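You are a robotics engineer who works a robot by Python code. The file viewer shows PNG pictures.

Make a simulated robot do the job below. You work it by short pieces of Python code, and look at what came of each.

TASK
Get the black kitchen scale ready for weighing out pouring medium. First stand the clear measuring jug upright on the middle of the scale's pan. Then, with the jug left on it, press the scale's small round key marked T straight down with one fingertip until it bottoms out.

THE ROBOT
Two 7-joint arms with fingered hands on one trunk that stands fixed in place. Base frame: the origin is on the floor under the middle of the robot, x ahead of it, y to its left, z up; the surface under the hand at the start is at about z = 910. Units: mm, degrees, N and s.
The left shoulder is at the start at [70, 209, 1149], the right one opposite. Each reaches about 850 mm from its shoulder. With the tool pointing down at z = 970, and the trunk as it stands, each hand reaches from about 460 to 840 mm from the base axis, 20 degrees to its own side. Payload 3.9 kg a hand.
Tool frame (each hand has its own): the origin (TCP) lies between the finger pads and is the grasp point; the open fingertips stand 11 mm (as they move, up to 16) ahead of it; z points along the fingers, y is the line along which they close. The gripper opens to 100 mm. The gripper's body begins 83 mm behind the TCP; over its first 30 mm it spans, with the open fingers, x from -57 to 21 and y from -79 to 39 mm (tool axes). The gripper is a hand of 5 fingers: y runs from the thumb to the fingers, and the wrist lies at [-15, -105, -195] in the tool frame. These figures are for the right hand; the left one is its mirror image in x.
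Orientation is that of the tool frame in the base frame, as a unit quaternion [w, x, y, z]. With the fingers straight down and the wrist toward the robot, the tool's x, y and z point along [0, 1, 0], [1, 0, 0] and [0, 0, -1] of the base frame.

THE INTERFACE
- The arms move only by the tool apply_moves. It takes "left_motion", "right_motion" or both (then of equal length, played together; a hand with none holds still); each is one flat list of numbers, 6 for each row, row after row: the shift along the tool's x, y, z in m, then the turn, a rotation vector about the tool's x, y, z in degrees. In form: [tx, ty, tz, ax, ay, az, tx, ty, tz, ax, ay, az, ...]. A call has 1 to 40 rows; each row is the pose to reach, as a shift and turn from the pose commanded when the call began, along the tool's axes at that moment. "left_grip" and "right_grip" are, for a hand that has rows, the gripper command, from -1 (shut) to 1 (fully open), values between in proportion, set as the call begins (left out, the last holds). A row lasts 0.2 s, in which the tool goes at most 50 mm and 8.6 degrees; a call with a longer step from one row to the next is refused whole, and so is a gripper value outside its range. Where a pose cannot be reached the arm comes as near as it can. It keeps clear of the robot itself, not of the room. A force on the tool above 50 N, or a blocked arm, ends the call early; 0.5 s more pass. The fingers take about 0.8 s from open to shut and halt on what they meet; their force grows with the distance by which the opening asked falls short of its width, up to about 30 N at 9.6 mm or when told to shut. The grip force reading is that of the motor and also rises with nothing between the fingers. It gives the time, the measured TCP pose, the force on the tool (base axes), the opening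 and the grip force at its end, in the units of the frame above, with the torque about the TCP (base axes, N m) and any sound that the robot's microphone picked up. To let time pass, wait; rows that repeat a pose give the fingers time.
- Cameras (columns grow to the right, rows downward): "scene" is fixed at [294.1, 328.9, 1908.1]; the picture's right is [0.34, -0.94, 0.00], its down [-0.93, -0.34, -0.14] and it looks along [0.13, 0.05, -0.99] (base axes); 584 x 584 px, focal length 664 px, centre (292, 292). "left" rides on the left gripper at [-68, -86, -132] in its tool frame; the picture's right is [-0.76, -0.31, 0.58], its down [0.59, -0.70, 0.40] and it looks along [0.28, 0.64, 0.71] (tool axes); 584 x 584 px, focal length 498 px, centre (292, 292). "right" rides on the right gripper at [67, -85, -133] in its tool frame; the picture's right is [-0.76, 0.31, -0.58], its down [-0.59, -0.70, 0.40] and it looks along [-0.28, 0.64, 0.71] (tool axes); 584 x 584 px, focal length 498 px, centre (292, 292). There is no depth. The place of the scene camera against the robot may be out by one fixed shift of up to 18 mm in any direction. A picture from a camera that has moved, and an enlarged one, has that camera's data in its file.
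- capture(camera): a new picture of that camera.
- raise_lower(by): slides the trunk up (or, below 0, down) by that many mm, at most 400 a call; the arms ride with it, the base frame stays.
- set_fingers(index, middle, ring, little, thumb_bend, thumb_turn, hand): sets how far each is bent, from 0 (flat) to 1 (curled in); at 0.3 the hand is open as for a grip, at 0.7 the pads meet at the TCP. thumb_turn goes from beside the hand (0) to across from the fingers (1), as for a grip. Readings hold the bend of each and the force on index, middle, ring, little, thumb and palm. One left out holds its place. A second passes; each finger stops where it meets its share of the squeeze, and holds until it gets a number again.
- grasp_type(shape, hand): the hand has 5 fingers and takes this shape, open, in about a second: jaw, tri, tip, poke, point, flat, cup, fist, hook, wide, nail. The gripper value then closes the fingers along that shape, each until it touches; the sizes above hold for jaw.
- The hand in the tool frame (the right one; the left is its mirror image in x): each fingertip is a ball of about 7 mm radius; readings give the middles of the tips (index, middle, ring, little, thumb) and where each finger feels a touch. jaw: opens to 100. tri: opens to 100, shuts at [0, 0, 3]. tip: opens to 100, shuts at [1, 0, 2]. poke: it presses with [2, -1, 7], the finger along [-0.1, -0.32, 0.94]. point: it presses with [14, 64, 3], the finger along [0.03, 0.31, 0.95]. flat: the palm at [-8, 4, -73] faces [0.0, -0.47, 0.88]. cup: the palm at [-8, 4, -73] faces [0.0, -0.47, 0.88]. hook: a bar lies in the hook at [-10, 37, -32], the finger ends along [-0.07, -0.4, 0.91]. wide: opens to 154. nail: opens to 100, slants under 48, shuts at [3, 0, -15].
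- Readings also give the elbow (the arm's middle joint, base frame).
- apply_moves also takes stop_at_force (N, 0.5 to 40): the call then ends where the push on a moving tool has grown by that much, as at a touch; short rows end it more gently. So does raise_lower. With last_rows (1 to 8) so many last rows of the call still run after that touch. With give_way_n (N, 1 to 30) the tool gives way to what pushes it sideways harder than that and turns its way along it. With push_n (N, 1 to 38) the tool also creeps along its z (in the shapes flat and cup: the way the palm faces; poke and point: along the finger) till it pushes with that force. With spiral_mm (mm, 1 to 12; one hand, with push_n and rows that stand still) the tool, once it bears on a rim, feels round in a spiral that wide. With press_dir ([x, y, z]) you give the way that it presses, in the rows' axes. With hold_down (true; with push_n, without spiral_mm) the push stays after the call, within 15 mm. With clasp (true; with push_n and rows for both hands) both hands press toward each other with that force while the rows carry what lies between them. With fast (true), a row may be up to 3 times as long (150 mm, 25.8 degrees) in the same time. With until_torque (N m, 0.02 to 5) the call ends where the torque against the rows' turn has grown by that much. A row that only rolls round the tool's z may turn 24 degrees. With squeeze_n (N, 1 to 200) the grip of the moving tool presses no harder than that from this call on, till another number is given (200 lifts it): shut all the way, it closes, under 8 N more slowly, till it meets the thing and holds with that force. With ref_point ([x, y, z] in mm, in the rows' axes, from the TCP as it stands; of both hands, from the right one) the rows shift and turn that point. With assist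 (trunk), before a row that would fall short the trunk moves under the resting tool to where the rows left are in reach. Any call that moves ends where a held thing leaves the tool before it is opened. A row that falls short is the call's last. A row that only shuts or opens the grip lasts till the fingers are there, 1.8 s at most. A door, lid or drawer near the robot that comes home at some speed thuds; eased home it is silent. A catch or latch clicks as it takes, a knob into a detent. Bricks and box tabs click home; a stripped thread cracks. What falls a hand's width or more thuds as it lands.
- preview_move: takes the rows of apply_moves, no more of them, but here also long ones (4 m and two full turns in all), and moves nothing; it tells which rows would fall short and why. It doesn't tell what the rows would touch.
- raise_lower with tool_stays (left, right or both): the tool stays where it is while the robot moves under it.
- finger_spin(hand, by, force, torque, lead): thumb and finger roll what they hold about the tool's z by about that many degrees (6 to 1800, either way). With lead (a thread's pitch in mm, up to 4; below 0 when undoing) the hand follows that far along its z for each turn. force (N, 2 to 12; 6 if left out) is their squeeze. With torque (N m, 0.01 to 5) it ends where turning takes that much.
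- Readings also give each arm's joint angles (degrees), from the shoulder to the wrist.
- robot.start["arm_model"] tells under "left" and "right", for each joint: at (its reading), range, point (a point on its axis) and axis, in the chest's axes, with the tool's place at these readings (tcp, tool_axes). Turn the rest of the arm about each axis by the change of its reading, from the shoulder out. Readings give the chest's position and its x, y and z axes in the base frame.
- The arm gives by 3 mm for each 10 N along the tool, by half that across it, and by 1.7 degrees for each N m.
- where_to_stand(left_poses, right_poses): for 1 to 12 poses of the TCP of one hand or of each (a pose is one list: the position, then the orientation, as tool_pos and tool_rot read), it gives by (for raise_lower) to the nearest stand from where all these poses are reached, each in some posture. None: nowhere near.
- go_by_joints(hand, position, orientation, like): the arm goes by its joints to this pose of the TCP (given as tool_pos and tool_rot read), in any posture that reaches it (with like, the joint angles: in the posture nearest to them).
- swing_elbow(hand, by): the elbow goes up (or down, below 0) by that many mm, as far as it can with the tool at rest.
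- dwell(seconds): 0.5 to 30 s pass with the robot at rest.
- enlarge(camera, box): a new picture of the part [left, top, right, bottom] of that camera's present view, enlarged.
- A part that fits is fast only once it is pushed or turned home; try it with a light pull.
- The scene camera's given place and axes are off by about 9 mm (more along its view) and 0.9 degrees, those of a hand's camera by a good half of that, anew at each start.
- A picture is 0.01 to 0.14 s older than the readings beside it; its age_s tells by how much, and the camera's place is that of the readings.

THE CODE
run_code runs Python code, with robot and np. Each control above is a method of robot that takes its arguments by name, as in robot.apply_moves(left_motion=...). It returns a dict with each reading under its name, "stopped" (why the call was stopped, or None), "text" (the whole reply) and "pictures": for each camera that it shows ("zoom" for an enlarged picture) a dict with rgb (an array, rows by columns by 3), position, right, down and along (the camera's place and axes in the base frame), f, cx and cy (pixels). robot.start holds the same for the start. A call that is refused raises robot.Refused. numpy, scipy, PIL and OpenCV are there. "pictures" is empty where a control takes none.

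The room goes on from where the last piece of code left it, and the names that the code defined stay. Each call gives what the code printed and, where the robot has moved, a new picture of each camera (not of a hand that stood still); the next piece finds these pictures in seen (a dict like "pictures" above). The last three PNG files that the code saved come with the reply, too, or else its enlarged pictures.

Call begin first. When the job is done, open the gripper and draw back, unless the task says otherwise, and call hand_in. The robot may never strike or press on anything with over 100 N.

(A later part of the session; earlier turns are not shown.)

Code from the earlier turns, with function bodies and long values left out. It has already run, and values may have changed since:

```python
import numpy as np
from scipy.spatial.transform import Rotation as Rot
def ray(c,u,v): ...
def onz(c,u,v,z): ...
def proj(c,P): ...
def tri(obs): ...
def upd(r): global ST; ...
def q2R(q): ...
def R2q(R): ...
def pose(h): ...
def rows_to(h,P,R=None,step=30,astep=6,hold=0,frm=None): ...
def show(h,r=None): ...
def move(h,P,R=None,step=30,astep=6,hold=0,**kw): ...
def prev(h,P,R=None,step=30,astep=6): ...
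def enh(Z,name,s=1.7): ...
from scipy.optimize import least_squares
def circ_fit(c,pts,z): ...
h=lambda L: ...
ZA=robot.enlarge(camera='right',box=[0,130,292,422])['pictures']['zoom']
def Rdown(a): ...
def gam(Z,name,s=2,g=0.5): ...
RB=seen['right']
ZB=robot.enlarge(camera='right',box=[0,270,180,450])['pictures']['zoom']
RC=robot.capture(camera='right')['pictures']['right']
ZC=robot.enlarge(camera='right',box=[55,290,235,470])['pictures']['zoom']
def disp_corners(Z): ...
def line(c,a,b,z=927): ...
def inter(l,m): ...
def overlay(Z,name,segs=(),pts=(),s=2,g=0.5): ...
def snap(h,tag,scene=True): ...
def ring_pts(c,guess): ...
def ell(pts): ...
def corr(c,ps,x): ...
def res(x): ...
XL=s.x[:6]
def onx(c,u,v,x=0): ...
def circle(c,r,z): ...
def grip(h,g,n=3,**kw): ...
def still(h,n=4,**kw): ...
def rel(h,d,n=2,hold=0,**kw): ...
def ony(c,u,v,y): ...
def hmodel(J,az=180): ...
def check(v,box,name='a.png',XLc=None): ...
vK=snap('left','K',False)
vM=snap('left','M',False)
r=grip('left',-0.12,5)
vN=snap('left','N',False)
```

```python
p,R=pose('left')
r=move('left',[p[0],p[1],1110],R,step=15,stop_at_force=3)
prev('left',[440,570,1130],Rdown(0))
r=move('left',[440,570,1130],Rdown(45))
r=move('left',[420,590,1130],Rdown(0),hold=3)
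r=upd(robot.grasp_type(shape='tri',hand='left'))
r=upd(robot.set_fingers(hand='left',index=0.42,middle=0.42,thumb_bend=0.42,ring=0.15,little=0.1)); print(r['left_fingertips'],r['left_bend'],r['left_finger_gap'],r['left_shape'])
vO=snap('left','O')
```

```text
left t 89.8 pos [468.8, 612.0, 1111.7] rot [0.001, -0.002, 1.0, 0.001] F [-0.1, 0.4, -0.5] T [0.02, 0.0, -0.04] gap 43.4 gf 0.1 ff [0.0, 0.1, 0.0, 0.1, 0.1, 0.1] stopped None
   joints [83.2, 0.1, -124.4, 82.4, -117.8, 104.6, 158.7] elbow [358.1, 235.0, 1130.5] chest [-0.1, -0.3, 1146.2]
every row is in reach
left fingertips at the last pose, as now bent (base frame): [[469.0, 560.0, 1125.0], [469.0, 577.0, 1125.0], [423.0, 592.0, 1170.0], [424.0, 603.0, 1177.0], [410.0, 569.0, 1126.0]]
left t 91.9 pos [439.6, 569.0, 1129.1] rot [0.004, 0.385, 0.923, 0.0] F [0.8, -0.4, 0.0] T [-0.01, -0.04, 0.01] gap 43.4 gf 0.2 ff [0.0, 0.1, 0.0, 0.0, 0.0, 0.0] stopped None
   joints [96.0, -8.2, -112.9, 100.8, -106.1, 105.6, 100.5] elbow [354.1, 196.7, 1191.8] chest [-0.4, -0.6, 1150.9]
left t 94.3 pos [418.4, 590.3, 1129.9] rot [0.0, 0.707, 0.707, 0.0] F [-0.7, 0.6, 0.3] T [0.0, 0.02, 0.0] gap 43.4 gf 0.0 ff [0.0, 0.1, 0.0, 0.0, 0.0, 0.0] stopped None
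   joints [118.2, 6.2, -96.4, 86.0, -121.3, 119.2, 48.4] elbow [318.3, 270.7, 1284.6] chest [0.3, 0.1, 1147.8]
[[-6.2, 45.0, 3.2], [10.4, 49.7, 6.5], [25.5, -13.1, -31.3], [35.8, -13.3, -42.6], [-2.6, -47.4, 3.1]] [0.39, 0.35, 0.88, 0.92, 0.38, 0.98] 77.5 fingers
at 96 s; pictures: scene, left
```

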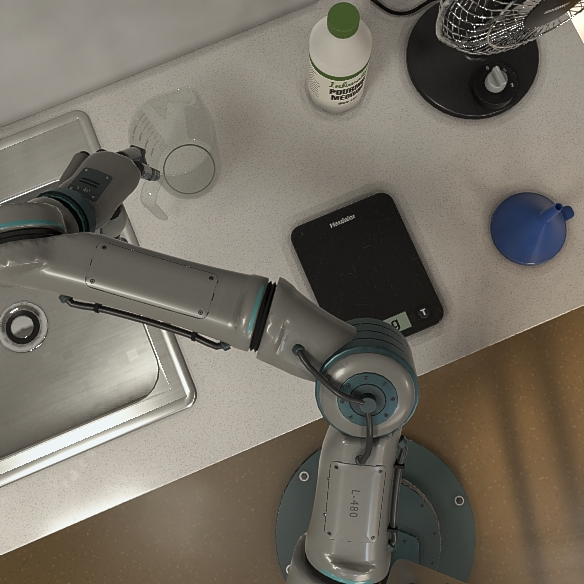

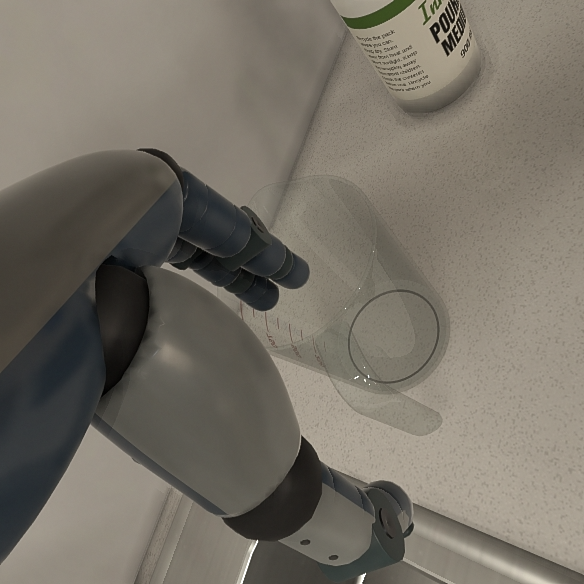

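```python
r=upd(robot.grasp_type(shape='jaw',hand='left'))
def sf(h,**kw):
    r=upd(robot.set_fingers(hand=h,**kw)); print('tips',r[h+'_fingertips'],'bend',r[h+'_bend'],'gap',r[h+'_finger_gap'],'ff',r[h+'_finger forces'],'touch',r.get(h+'_touch'),'F',r[h+'_ft_force'],r['stopped']); return r
r=sf('left',ring=0.15,little=0.1)
r=sf('left',index=0.42,middle=0.42,thumb_bend=0.42)
r=still('left',3); print(r['left_fingertips'],r['left_bend'])
pts=ring_pts(vO['cam'],ell([(402,291),(438,328),(384,382),(349,344),(368,303),(423,365)])); print(len(pts),circ_fit(corr(vO['cam'],vO['pose'],XL),pts,909))
vP=snap('left','P',False)
J=np.array([547.5,611.,1054.5])
ZP=check(vP,[235,205,475,445])
ZS2=robot.enlarge(camera='scene',box=[95,80,245,230])['pictures']['zoom']; enh(ZS2,'b.png',2)
```

```text
tips [[-6.4, 55.0, -0.7], [10.9, 56.9, 3.8], [28.3, 61.8, -1.8], [47.0, 56.7, -23.9], [0.0, -57.6, 2.5]] bend [0.3, 0.3, 0.26, 0.24, 0.25, 0.98] gap 98.7 ff [0.0, 0.0, 0.1, 0.0, 0.0, 0.1] touch None F [-0.4, -0.4, -0.9] None
tips [[-5.1, 43.5, 3.5], [10.9, 49.7, 5.1], [29.9, 72.5, -8.6], [48.3, 64.9, -29.3], [-0.7, -55.3, 2.6]] bend [0.4, 0.36, 0.18, 0.13, 0.32, 0.98] gap 84.4 ff [0.0, 0.1, 0.0, 0.0, 0.1, 0.1] touch None F [-0.8, -0.4, 0.2] None
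left pos [418.4, 590.3, 1129.8] meanF [-0.22, -0.25, 0.16] T [0.0, -0.08, -0.02] gap 77.4 gf 0.1 ff [0.0, 0.1, 0.0, 0.0, 0.1, 0.1] touch None None
[[-6.3, 42.8, 3.4], [11.0, 47.6, 4.7], [30.1, 77.8, -11.1], [49.8, 66.9, -31.0], [-0.8, -50.7, 2.4]] [0.42, 0.37, 0.14, 0.1, 0.35, 0.98]
36 (array([547.4, 609.1,  40.8]), np.float64(0.4970879907055519))
at 101 s; pictures: scene, a.png, b.png
```

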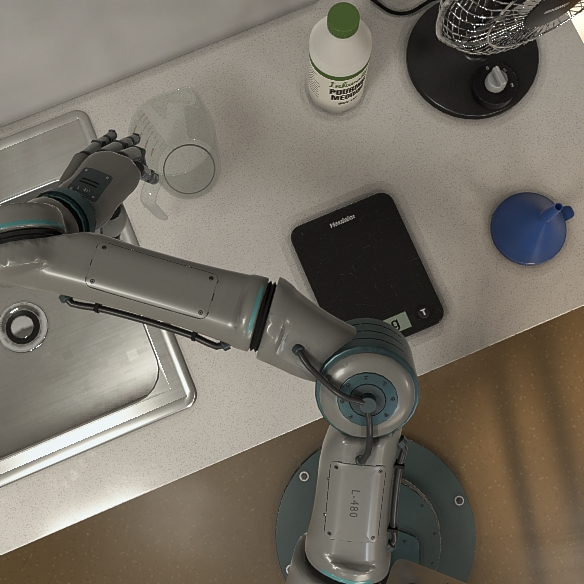

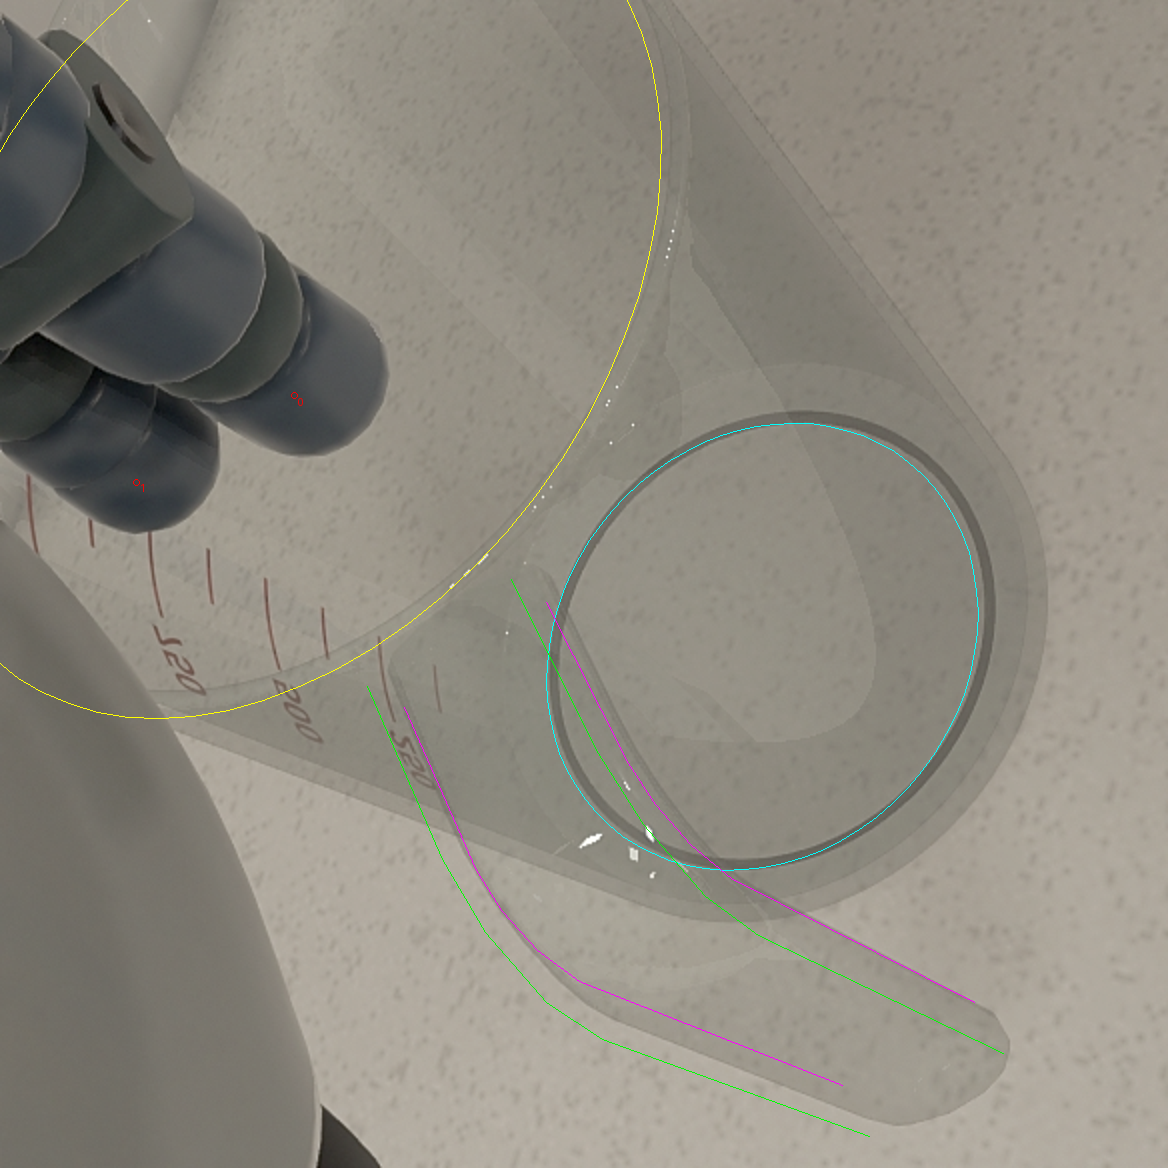

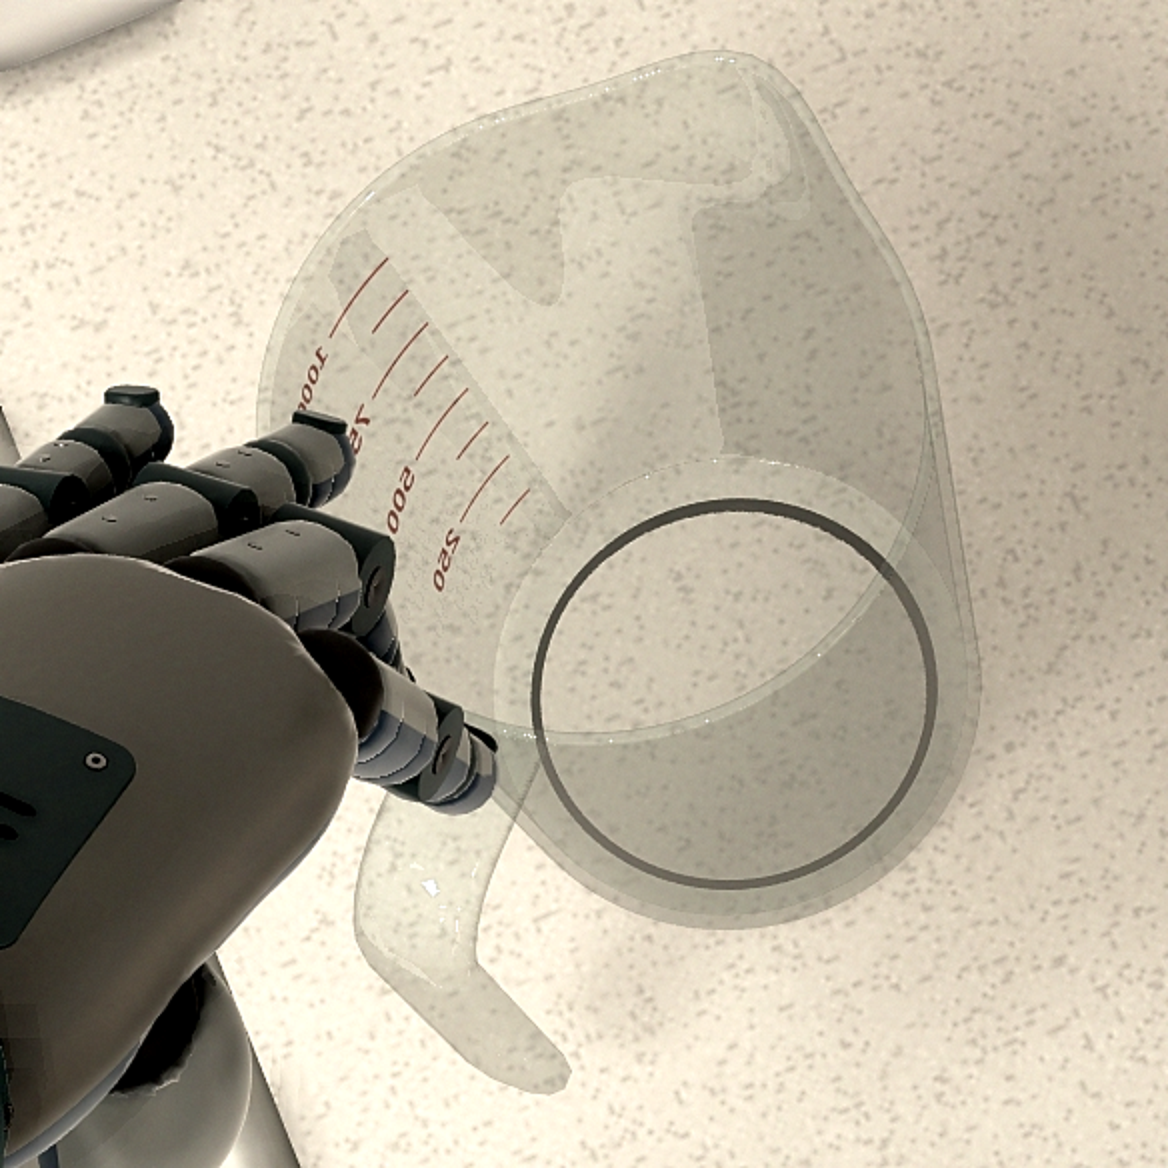

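```python
r=still('left',2,squeeze_n=12)
r=sf('left',index=0.42,middle=0.42,thumb_bend=0.42,ring=0.15,little=0.1)
J=np.array([547.5,609.5,1054.5])
def Rtilt(a,t): return Rdown(a)@Rot.from_euler('x',-t,degrees=True).as_matrix()
Rg=Rtilt(0,6); Pg=np.array([468.5,608.7,1028])
r=move('left',[Pg[0],Pg[1],1090],Rg,step=20,hold=2)
r=move('left',Pg,Rg,step=8,hold=3,stop_at_force=2.5)
r=still('left',3); print(r['left_fingertips'])
vQ=snap('left','Q',False)
ZQ=check(vQ,[240,230,560,550])
```

```text
left pos [418.4, 590.3, 1129.8] meanF [0.44, -0.13, -0.07] T [0.01, 0.02, 0.0] gap 70.7 gf 0.0 ff [0.2, 0.0, 0.0, 0.0, 0.0, 0.0] touch None None
tips [[-6.3, 42.8, 3.4], [10.6, 42.2, 4.4], [30.4, 80.5, -12.9], [50.4, 67.9, -32.0], [-2.8, -43.5, 3.4]] bend [0.42, 0.42, 0.12, 0.08, 0.39, 0.98] gap 70.1 ff [0.1, 0.0, 0.1, 0.1, 0.1, 0.0] touch None F [-0.4, 0.5, -0.3] None
left t 103.9 pos [470.6, 608.9, 1090.2] rot [0.034, 0.706, 0.706, 0.035] F [-0.4, 0.4, 0.4] T [0.04, 0.01, 0.01] gap 70.1 gf 0.1 ff [0.0, 0.0, 0.0, 0.0, 0.0, 0.0] stopped None
   joints [112.2, 9.8, -92.0, 81.1, -106.1, 112.6, 53.0] elbow [328.9, 288.9, 1250.9] chest [0.3, -0.4, 1147.8]
left t 107.1 pos [468.8, 609.1, 1027.7] rot [0.037, 0.707, 0.706, 0.035] F [0.2, -0.1, -0.1] T [-0.01, 0.0, -0.03] gap 70.1 gf 0.0 ff [0.0, 0.0, 0.0, 0.0, 0.0, 0.0] stopped None
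   joints [107.7, 9.8, -86.3, 85.1, -99.7, 107.9, 49.5] elbow [336.8, 286.3, 1231.1] chest [0.5, 0.0, 1147.8]
left pos [468.9, 609.1, 1027.9] meanF [-0.03, 0.02, -0.17] T [0.0, -0.01, -0.01] gap 70.1 gf 0.1 ff [0.0, 0.0, 0.0, 0.0, 0.0, 0.0] touch None None
[[-6.3, 42.8, 3.4], [10.6, 42.2, 4.4], [30.4, 80.5, -12.9], [50.4, 67.9, -32.0], [-2.8, -43.5, 3.4]]
at 108 s; pictures: scene, left, a.png
```

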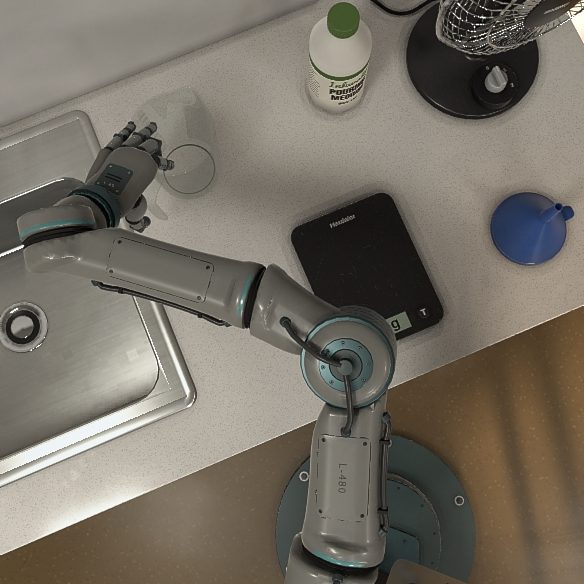

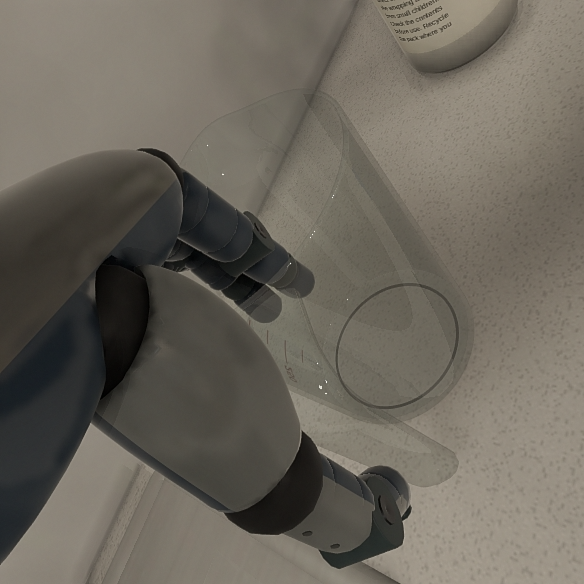

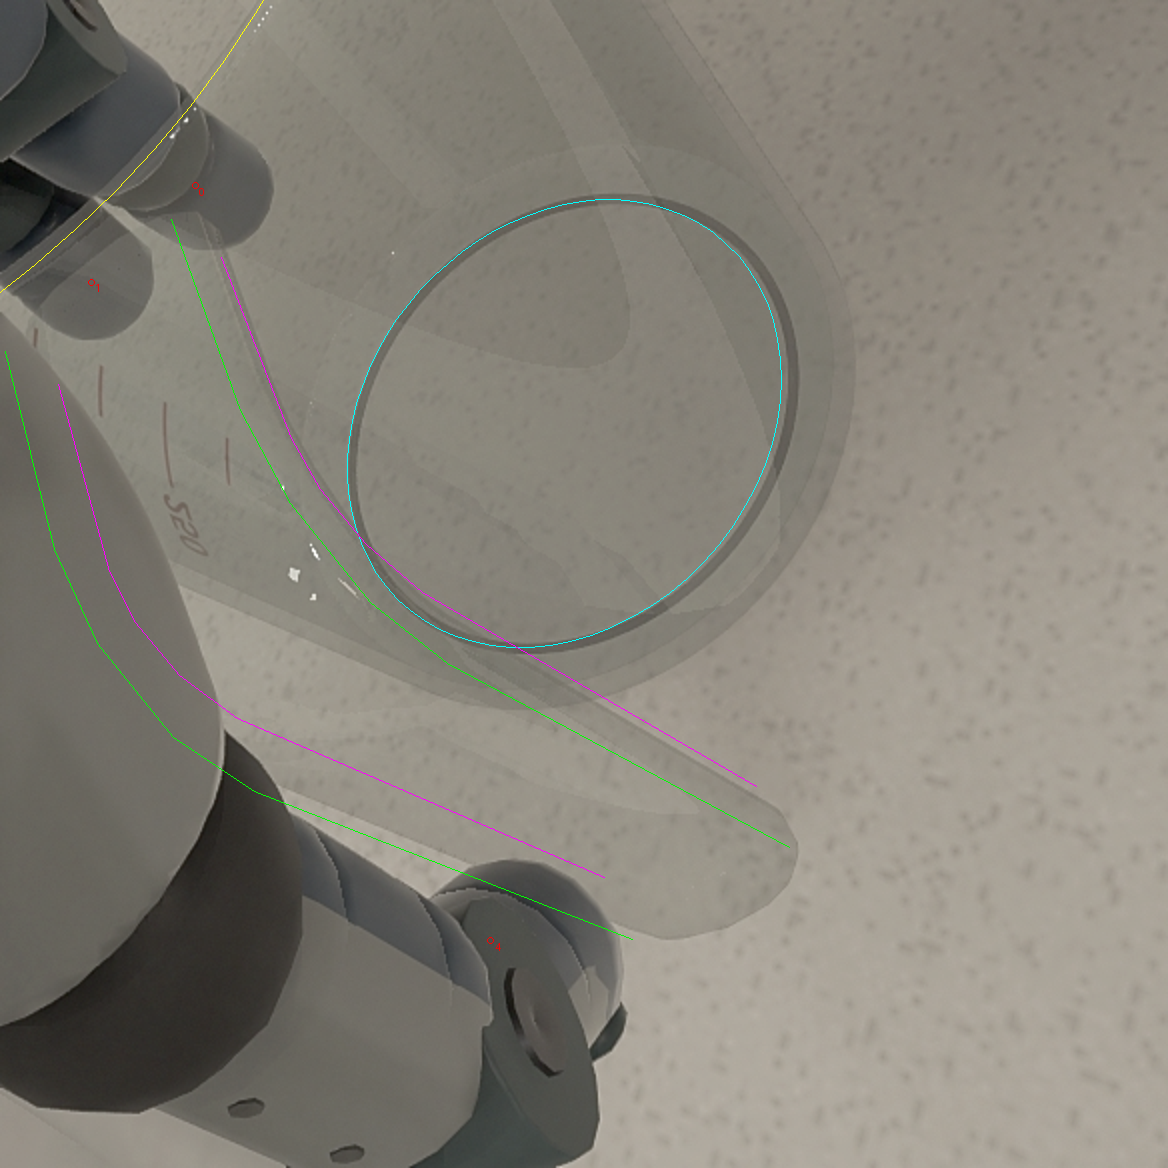

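```python
r=sf('left',index=0.5,middle=0.5,thumb_bend=0.5)
r=sf('left',index=0.7,middle=0.7,thumb_bend=0.7)
for i in range(2): r=still('left',4)
vR=snap('left','R',False)
```

```text
tips [[-6.1, 32.7, 4.2], [11.1, 32.2, 4.2], [30.4, 80.5, -12.9], [50.4, 67.9, -32.0], [-3.2, -40.9, 2.7]] bend [0.5, 0.5, 0.12, 0.08, 0.4, 0.98] gap 59.0 ff [0.0, 0.1, 0.0, 0.0, 0.0, 0.1] touch None F [-0.1, 0.2, -0.5] None
tips [[-9.9, 32.2, 4.9], [13.3, 32.0, 7.6], [30.4, 80.5, -12.9], [50.4, 67.9, -32.0], [-3.2, -28.0, 5.7]] bend [0.49, 0.48, 0.12, 0.08, 0.34, 0.99] gap 44.7 ff [5.0, 2.6, 0.0, 0.1, 7.8, 0.0] touch [[-9.9, 25.4, -17.7], [15.2, 26.4, 8.0], None, None, [-2.5, -22.1, 6.0]] F [0.0, 0.5, 1.0] None
left pos [468.8, 608.6, 1027.2] meanF [-0.74, 0.4, 1.42] T [-0.02, 0.1, 0.01] gap 44.7 gf 7.5 ff [4.8, 2.4, 0.1, 0.0, 7.8, 0.0] touch [[-9.5, 25.4, -17.4], [15.3, 27.1, 8.2], None, None, [-2.6, -21.7, 6.5]] None
left pos [468.7, 608.7, 1027.2] meanF [-1.0, 0.18, 2.39] T [0.0, 0.09, 0.01] gap 44.7 gf 7.1 ff [4.8, 2.6, 0.0, 0.1, 7.8, 0.0] touch [[-10.3, 25.5, -16.8], [15.0, 26.1, 7.9], None, None, [-1.7, -23.0, 5.9]] None
at 113 s; pictures: scene, left
```

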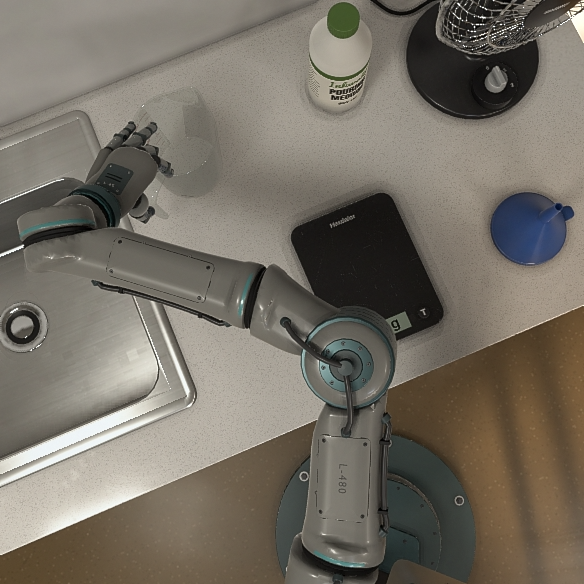

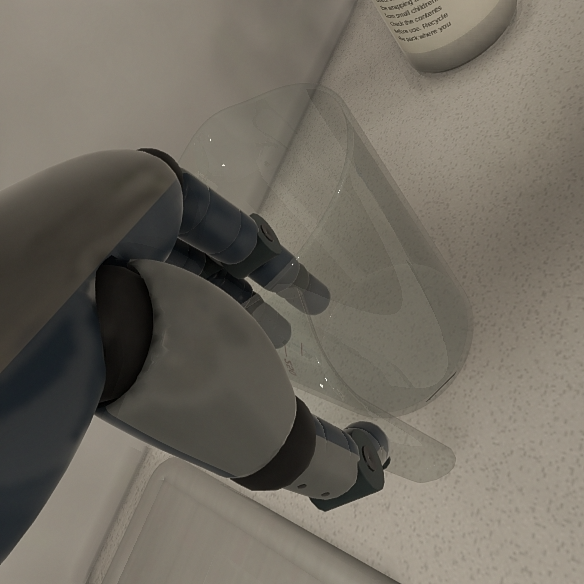

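```python
for i in range(3):
    r=rel('left',[0,0,4],n=3,hold=4)
    if r['stopped']: break
r=still('left',10)
vS=snap('left','S',False); enh(vS['cam'],'a.png',2)
```

```text
left pos [468.2, 607.8, 1030.3] F [0.0, 0.01, -1.49] T [-0.01, 0.12, 0.01] gap 44.7 gf 7.7 ff [5.0, 2.6, 0.0, 0.0, 7.4, 0.0] touch [[-9.5, 26.1, -16.3], [15.3, 26.8, 8.2], None, None, [-2.1, -22.0, 5.9]] None []
left pos [468.6, 608.3, 1035.5] F [-0.1, -0.16, -1.81] T [0.0, 0.15, 0.01] gap 44.7 gf 7.8 ff [5.0, 2.6, 0.0, 0.0, 7.4, 0.1] touch [[-9.4, 25.2, -16.9], [15.6, 27.3, 8.8], None, None, [-2.0, -22.3, 6.9]] None []
left pos [468.4, 608.3, 1039.2] F [0.33, 0.16, -1.66] T [0.0, 0.14, -0.01] gap 44.7 gf 7.7 ff [5.0, 2.5, 0.1, 0.0, 7.5, 0.0] touch [[-10.1, 25.7, -17.2], [14.9, 26.6, 8.0], None, None, [-2.2, -22.8, 5.7]] None []
left pos [468.4, 608.3, 1039.2] meanF [0.27, 0.05, -1.72] T [0.02, 0.11, 0.01] gap 44.7 gf 8.2 ff [5.0, 2.5, 0.0, 0.0, 7.5, 0.0] touch [[-10.7, 25.8, -16.8], [15.0, 27.0, 7.2], None, None, [-1.8, -21.9, 6.4]] None
at 120 s; pictures: scene, left, a.png
```

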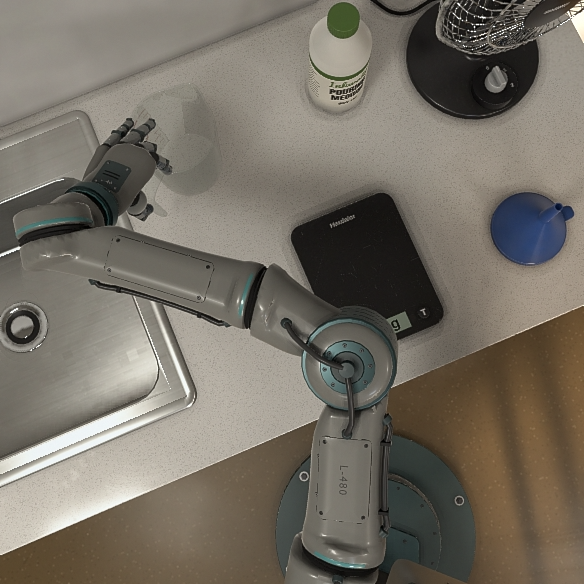

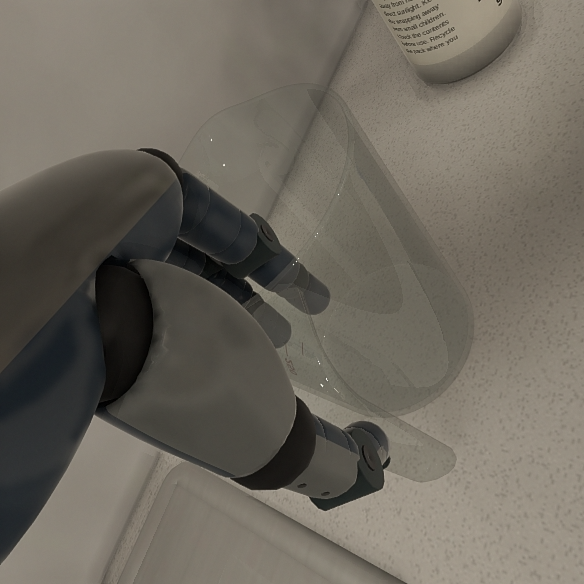

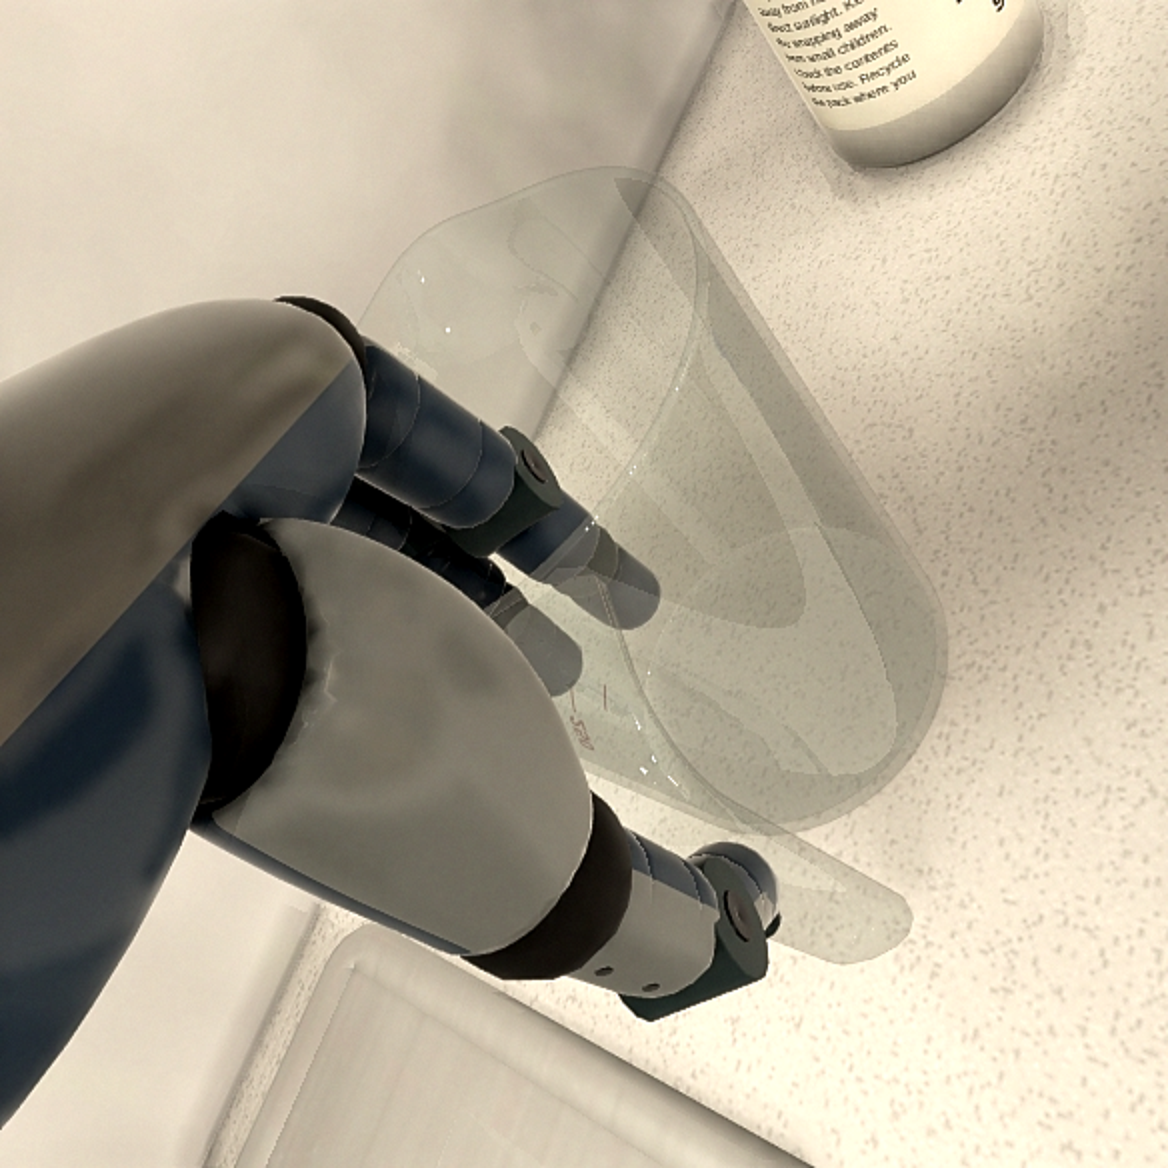

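```python
# jug foot centre in tool frame, from the grasp
pG=np.array([468.7,608.7,1027.6]); JT=Rg.T@(np.array([548.,609.,909.5])-pG); print(JT)
# right camera calibration
PA=(np.array([417.2,120.1,1203.5]),q2R([0,0.449,0.894,0]));PB=(np.array([467.8,148.9,1078.4]),q2R([0.001,0.343,0.94,0.001]));PC=(np.array([401.9,179.9,1081.8]),q2R([-0.001,0.501,0.866,-0.002]))
OB={'key':[(ZA,PA,403/2,994/2),(ZB,PB,710/2,768/2),(ZC,PC,980/2,686/2)],
'dTR':[(ZA,PA,315/2,891/2),(ZB,PB,569/2,495/2),(ZC,PC,778/2,493/2)],
'dBR':[(ZA,PA,256/2,996/2),(ZB,PB,377/2,698/2),(ZC,PC,711/2,726/2)],
'dTL':[(ZA,PA,21/2,748/2),(ZB,PB,5/2,43/2),(ZC,PC,172/2,262/2)],
'H':[(ZA,PA,443/2,240/2),(RB,PB,179,158),(RC,PC,344/2,309/2)]}
RT=[([6.1,54.8,0],(643/2,548/2)),([-11.6,56.9,4],(696/2,599/2)),([-28,56,-0.4],(762/2,636/2))]
print([proj(RC,PC[0]+PC[1]@t)-uv for t,uv in RT])
def resR(x):
    o=[]
    for i,(k,L) in enumerate(OB.items()):
        P=np.array([x[7+2*i],x[8+2*i],x[6]+(2 if k=='key' else 0)])
        for c,ps,u,v in L:
            cc=corr(c,ps,x); o+=list((proj(cc,P)-[u,v])/c['f']*np.linalg.norm(P-cc['position'])/1.2)
    for t,uv in RT: o+=list((proj(corr(RC,PC,x),PC[0]+PC[1]@t)-uv)/3)
    return np.array(o+list(x[:3]/4)+list(x[3:6]/0.5))
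s=least_squares(resR,[0]*6+[927,461,188,453,214,435,197,412,258,538,361]); XR=s.x[:6]; print(np.round(s.x,2).tolist(),s.cost)
RCc=corr(RC,PC,XR); zt=s.x[6]
far=line(RCc,(250,215),(530,378),zt);rt=line(RCc,(557,450),(484,830),zt);near=line(RCc,(0,737),(400,868),zt);lf=line(RCc,(0,520),(175,220),zt)
C=[inter(far,lf),inter(far,rt),inter(near,rt),inter(near,lf)];print(C,np.mean(C,0))
```

```text
[  0.3  66.5 125.7]
[array([ -1.1, -10.1]), array([-1.2, -9.6]), array([-0., -8.])]
[1.48, 0.23, -3.79, 0.02, 0.5, -0.4, 930.73, 457.72, 191.98, 449.56, 218.32, 431.99, 201.51, 408.07, 261.87, 534.32, 366.52] 2.7894170547932977
[array([502. , 426.2]), array([618.7, 306. ]), array([459.8, 154.8]), array([344.1, 276.6])] [481.2 290.9]
at 120 s; pictures: none, as the robot has not moved
```

```python
def jugfoot():
    p,R=pose('left'); return p+R@JT
def carry_rows(F1,a0,a1,n):
    p0,R0_=pose('left'); F0=jugfoot(); rows=[]
    for i in range(1,n+1):
        s=i/n; s=s*s*(3-2*s)
        R=Rot.from_euler('z',(a1-a0)*s,degrees=True).as_matrix()@R0_; P=F0+(np.array(F1)-F0)*s-R@JT
        rows+=list(R0_.T@(P-p0)/1000)+list(Rot.from_matrix(R0_.T@R).as_rotvec(degrees=True))
    return [float(x) for x in rows]
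r=rel('left',[0,0,42],n=6,hold=2)
print(jugfoot())
TG=np.array([486,296,963.])
rows=carry_rows(TG,0,-35,34)
t=robot.preview_move(left_motion=rows)['text']; print(t)
if t.startswith('every row') and not r['stopped']:
    r=upd(robot.apply_moves(left_motion=rows)); show('left'); r=still('left',5); print(jugfoot())
```

```text
left pos [468.8, 608.5, 1081.6] F [0.16, -0.21, -1.41] T [-0.02, 0.12, -0.04] gap 44.7 gf 7.3 ff [5.0, 2.6, 0.0, 0.0, 7.4, 0.1] touch [[-9.2, 26.3, -17.2], [16.2, 26.6, 8.1], None, None, [-2.2, -21.3, 6.0]] None []
[548.1 608.8 963.5]
every row is in reach
left fingertips at the last pose, as now bent (base frame): [[441.0, 316.0, 1080.0], [455.0, 332.0, 1077.0], [502.0, 321.0, 1103.0], [502.0, 345.0, 1121.0], [397.0, 355.0, 1073.0]]
left t 129.1 pos [419.8, 341.3, 1083.2] rot [0.05, 0.885, 0.463, 0.023] F [-0.1, -0.6, -2.0] T [0.06, 0.1, -0.01] gap 44.7 gf 7.2 ff [4.8, 2.4, 0.0, 0.0, 7.3, 0.1] stopped None
   joints [156.4, -18.0, -55.2, 122.6, -131.9, 94.3, 33.2] elbow [197.6, 142.7, 1396.6] chest [0.7, 0.1, 1148.1]
left pos [419.8, 341.5, 1083.2] meanF [-0.07, -0.15, -1.93] T [0.09, 0.08, -0.05] gap 44.7 gf 7.3 ff [5.0, 2.5, 0.0, 0.0, 7.3, 0.0] touch [[-10.2, 25.7, -16.9], [14.9, 26.5, 8.1], None, None, [-2.4, -22.4, 6.2]] None
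[485.2 295.6 965.5]
at 130 s; pictures: scene, left
```

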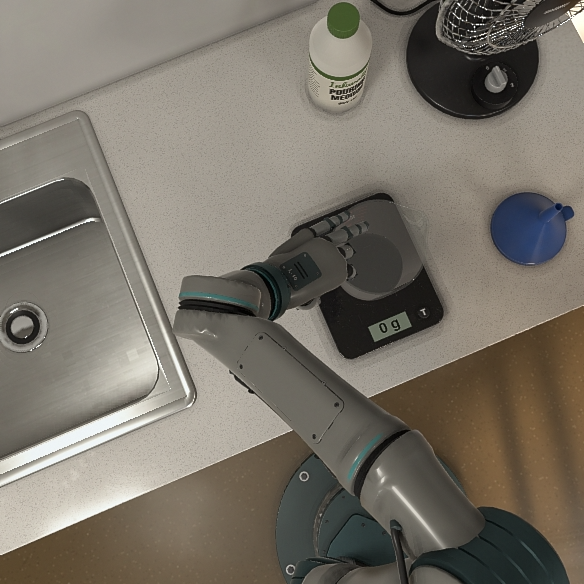

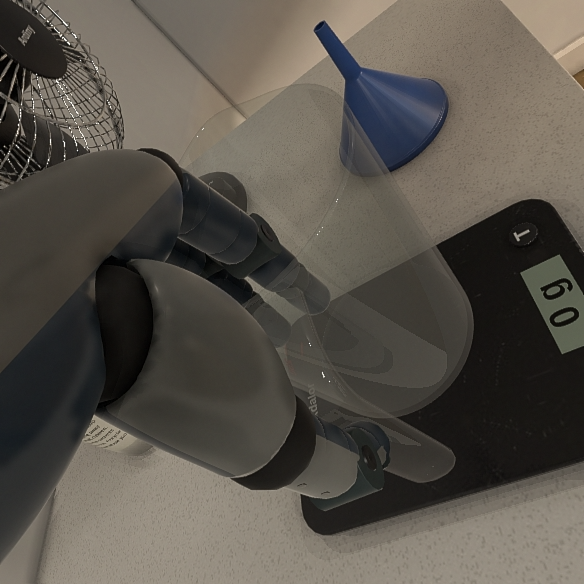

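```python
r=rel('left',[0.5,0.5,-23],n=4,hold=3,stop_at_force=2); print(jugfoot())
vT=snap('left','T',False)
cc=corr(vT['cam'],vT['pose'],XL); F=jugfoot()
overlay(cc,'a.png',[([np.array([*c,930]) for c in C+[C[0]]],'yellow'),(circle(F,48,F[2]+2),'cyan')],[(np.array([457.7,192,932]),'red','key')],g=0.6)
ZT=robot.enlarge(camera='scene',box=[275,180,465,370])['pictures']['zoom']; gam(ZT,'b.png',2,0.6)
for z in (925,930,935): print(z,onz(cc,523,235,z+2))
```

```text
left pos [420.5, 340.3, 1058.7] F [-0.01, 0.29, -1.84] T [0.07, 0.11, 0.01] gap 44.7 gf 6.8 ff [4.8, 2.4, 0.1, 0.1, 7.2, 0.1] touch [[-10.3, 25.3, -17.6], [14.2, 26.2, 7.9], None, None, [-1.8, -21.4, 6.1]] None []
[485.9 294.4 941. ]
925 [444.2 203.  927. ]
930 [441.4 205.8 932. ]
935 [438.6 208.6 937. ]
at 132 s; pictures: scene, left, a.png, b.png
```

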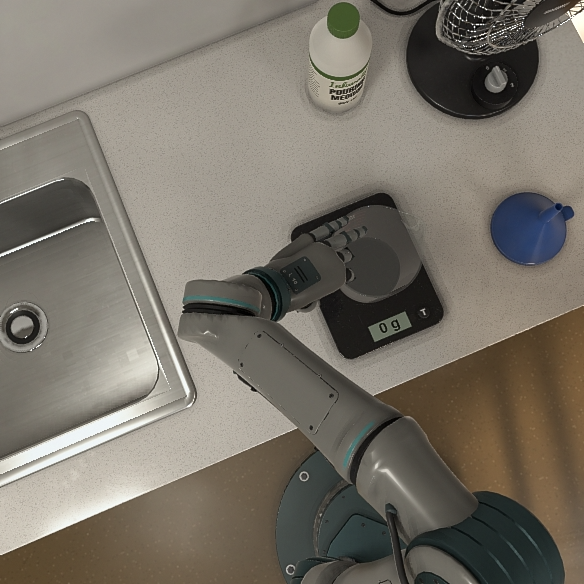

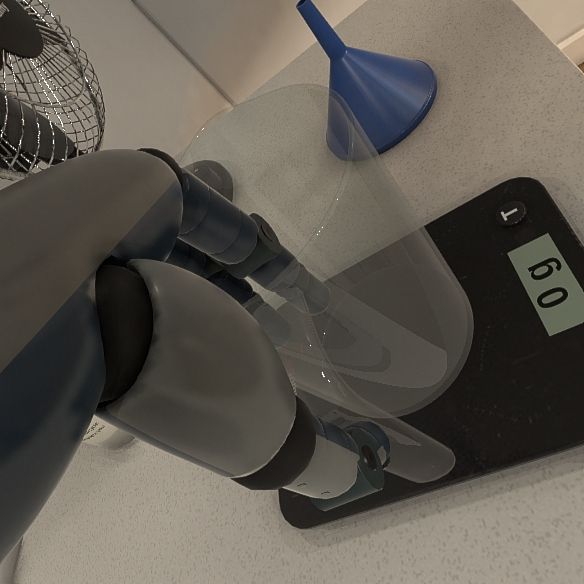

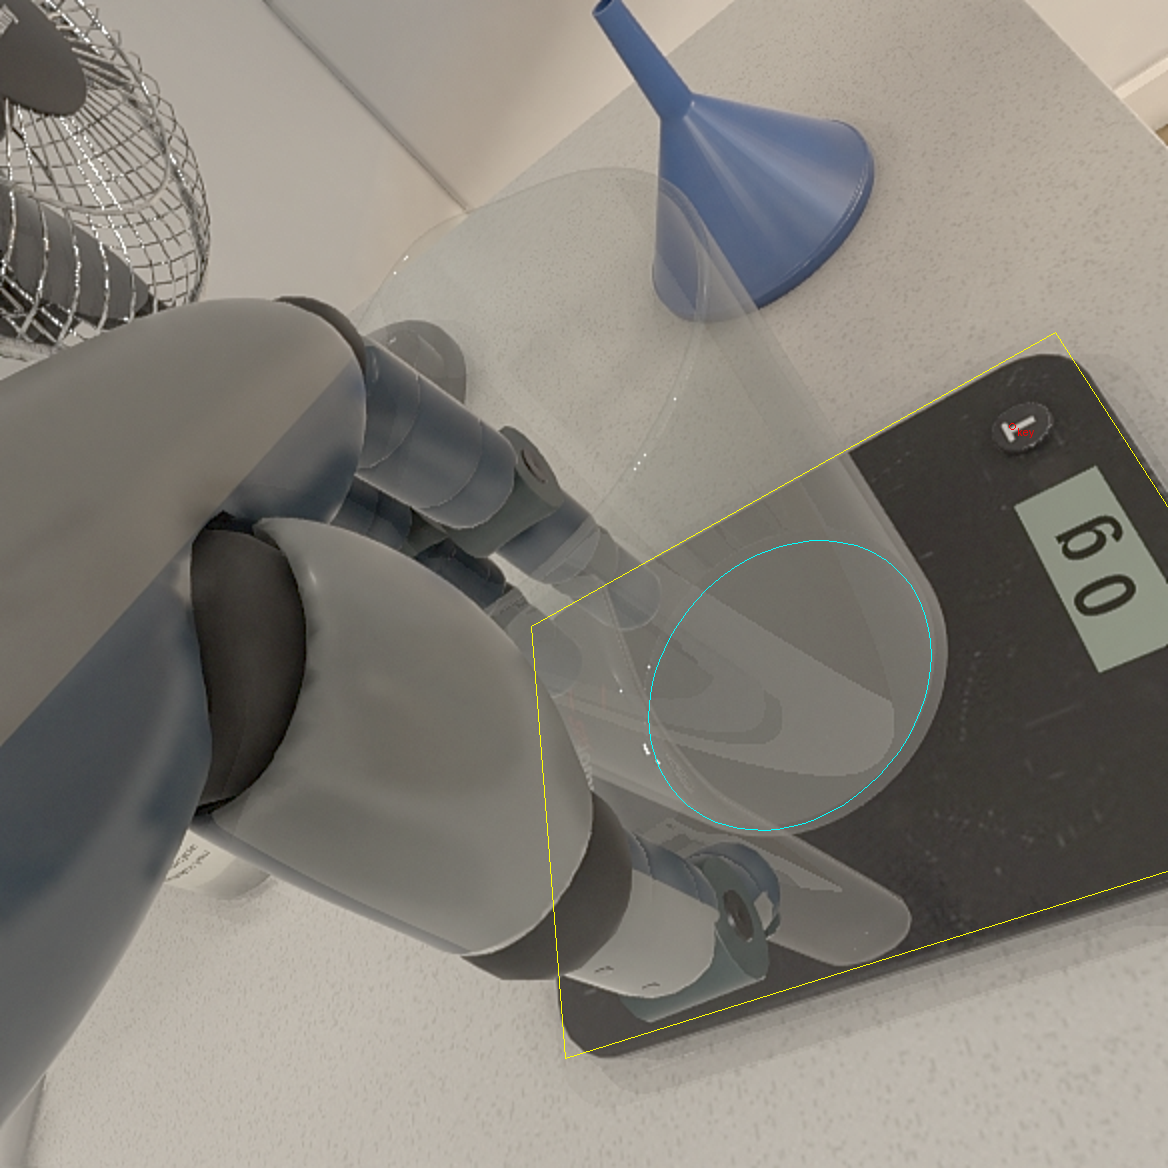

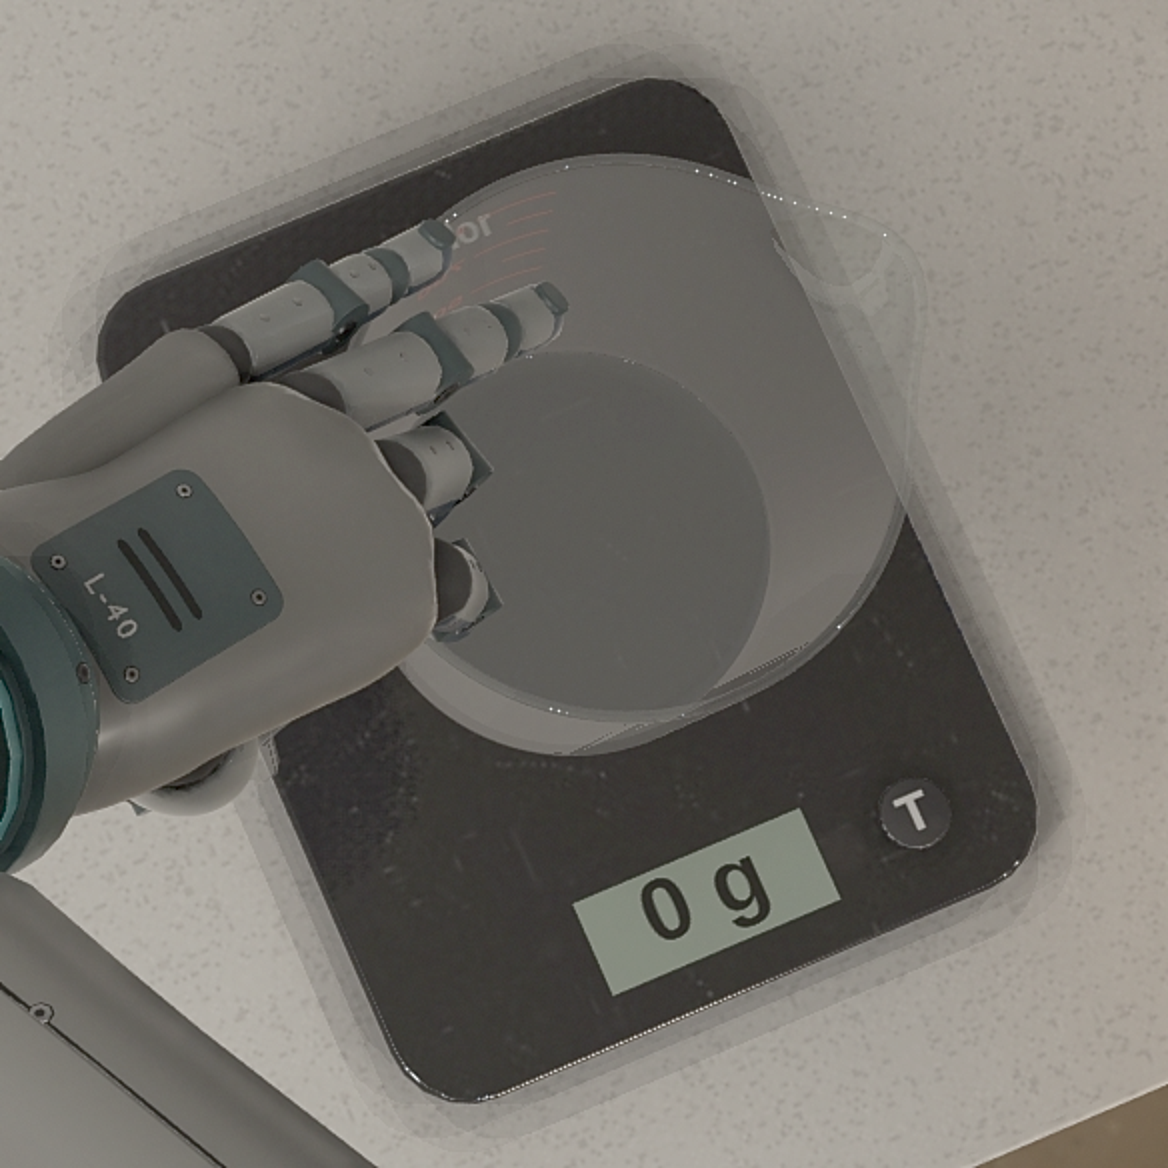

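```python
r=rel('left',[-1.7,1.8,-3],n=2,hold=3,stop_at_force=1.5)
for i in range(10):
    r=rel('left',[0,0,-1.8],n=2,hold=3)
    if r['left_mean force'][2]>-0.5: break
print(jugfoot())
r=still('left',5)
ZU=robot.enlarge(camera='scene',box=[275,180,465,370])['pictures']['zoom']; gam(ZU,'b.png',2,0.6)
```

```text
left pos [418.4, 343.3, 1056.2] F [-0.21, 0.03, -1.57] T [0.04, 0.07, -0.02] gap 44.7 gf 7.6 ff [4.9, 2.4, 0.0, 0.1, 7.3, 0.1] touch [[-10.2, 26.4, -16.4], [15.2, 26.5, 8.1], None, None, [-2.1, -22.6, 6.1]] None []
left pos [419.6, 342.3, 1053.9] F [-0.09, -0.17, -1.47] T [0.07, 0.12, 0.0] gap 44.7 gf 7.4 ff [5.0, 2.5, 0.0, 0.0, 7.3, 0.0] touch [[-10.5, 25.8, -16.7], [15.0, 27.0, 8.5], None, None, [-2.4, -21.3, 5.7]] None []
left pos [418.6, 343.6, 1051.8] F [0.03, -0.09, -1.45] T [0.07, 0.1, 0.03] gap 44.7 gf 7.6 ff [4.9, 2.4, 0.0, 0.0, 7.2, 0.0] touch [[-10.2, 25.9, -16.8], [15.5, 27.7, 8.6], None, None, [-1.9, -22.0, 6.3]] None []
left pos [418.9, 342.9, 1051.3] F [0.17, 0.14, -1.33] T [0.11, 0.09, 0.03] gap 44.7 gf 7.7 ff [4.9, 2.5, 0.0, 0.0, 7.3, 0.0] touch [[-10.4, 26.0, -17.3], [14.4, 27.5, 8.1], None, None, [-1.5, -21.3, 5.2]] None []
left pos [419.5, 343.4, 1048.9] F [-0.19, -0.14, -1.93] T [0.08, 0.11, -0.01] gap 44.7 gf 7.4 ff [4.9, 2.6, 0.0, 0.0, 7.3, 0.0] touch [[-9.9, 25.9, -17.2], [14.9, 27.4, 8.0], None, None, [-2.4, -21.9, 5.5]] None []
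left pos [419.4, 343.7, 1047.0] F [0.19, -0.35, -1.7] T [0.07, 0.13, 0.02] gap 44.7 gf 8.0 ff [4.9, 2.4, 0.1, 0.1, 7.3, 0.0] touch [[-9.7, 25.5, -16.8], [15.2, 27.2, 8.3], None, None, [-2.2, -23.0, 6.4]] None []
left pos [418.4, 343.7, 1046.1] F [-0.63, 0.52, 1.2] T [0.02, 0.03, -0.02] gap 44.5 gf 6.6 ff [4.7, 2.5, 0.0, 0.0, 7.5, 0.1] touch [[-9.9, 26.1, -17.1], [14.9, 27.3, 7.9], None, None, [-2.1, -22.7, 5.3]] None []
[483.8 297.7 928.4]
left pos [418.4, 343.7, 1046.1] meanF [-0.13, 0.4, 1.38] T [0.03, 0.03, 0.02] gap 44.5 gf 7.4 ff [4.7, 2.7, 0.0, 0.0, 7.4, 0.1] touch [[-10.1, 25.9, -16.8], [14.9, 26.6, 7.9], None, None, [-2.5, -23.0, 6.6]] None
at 141 s; pictures: scene, left, b.png
```

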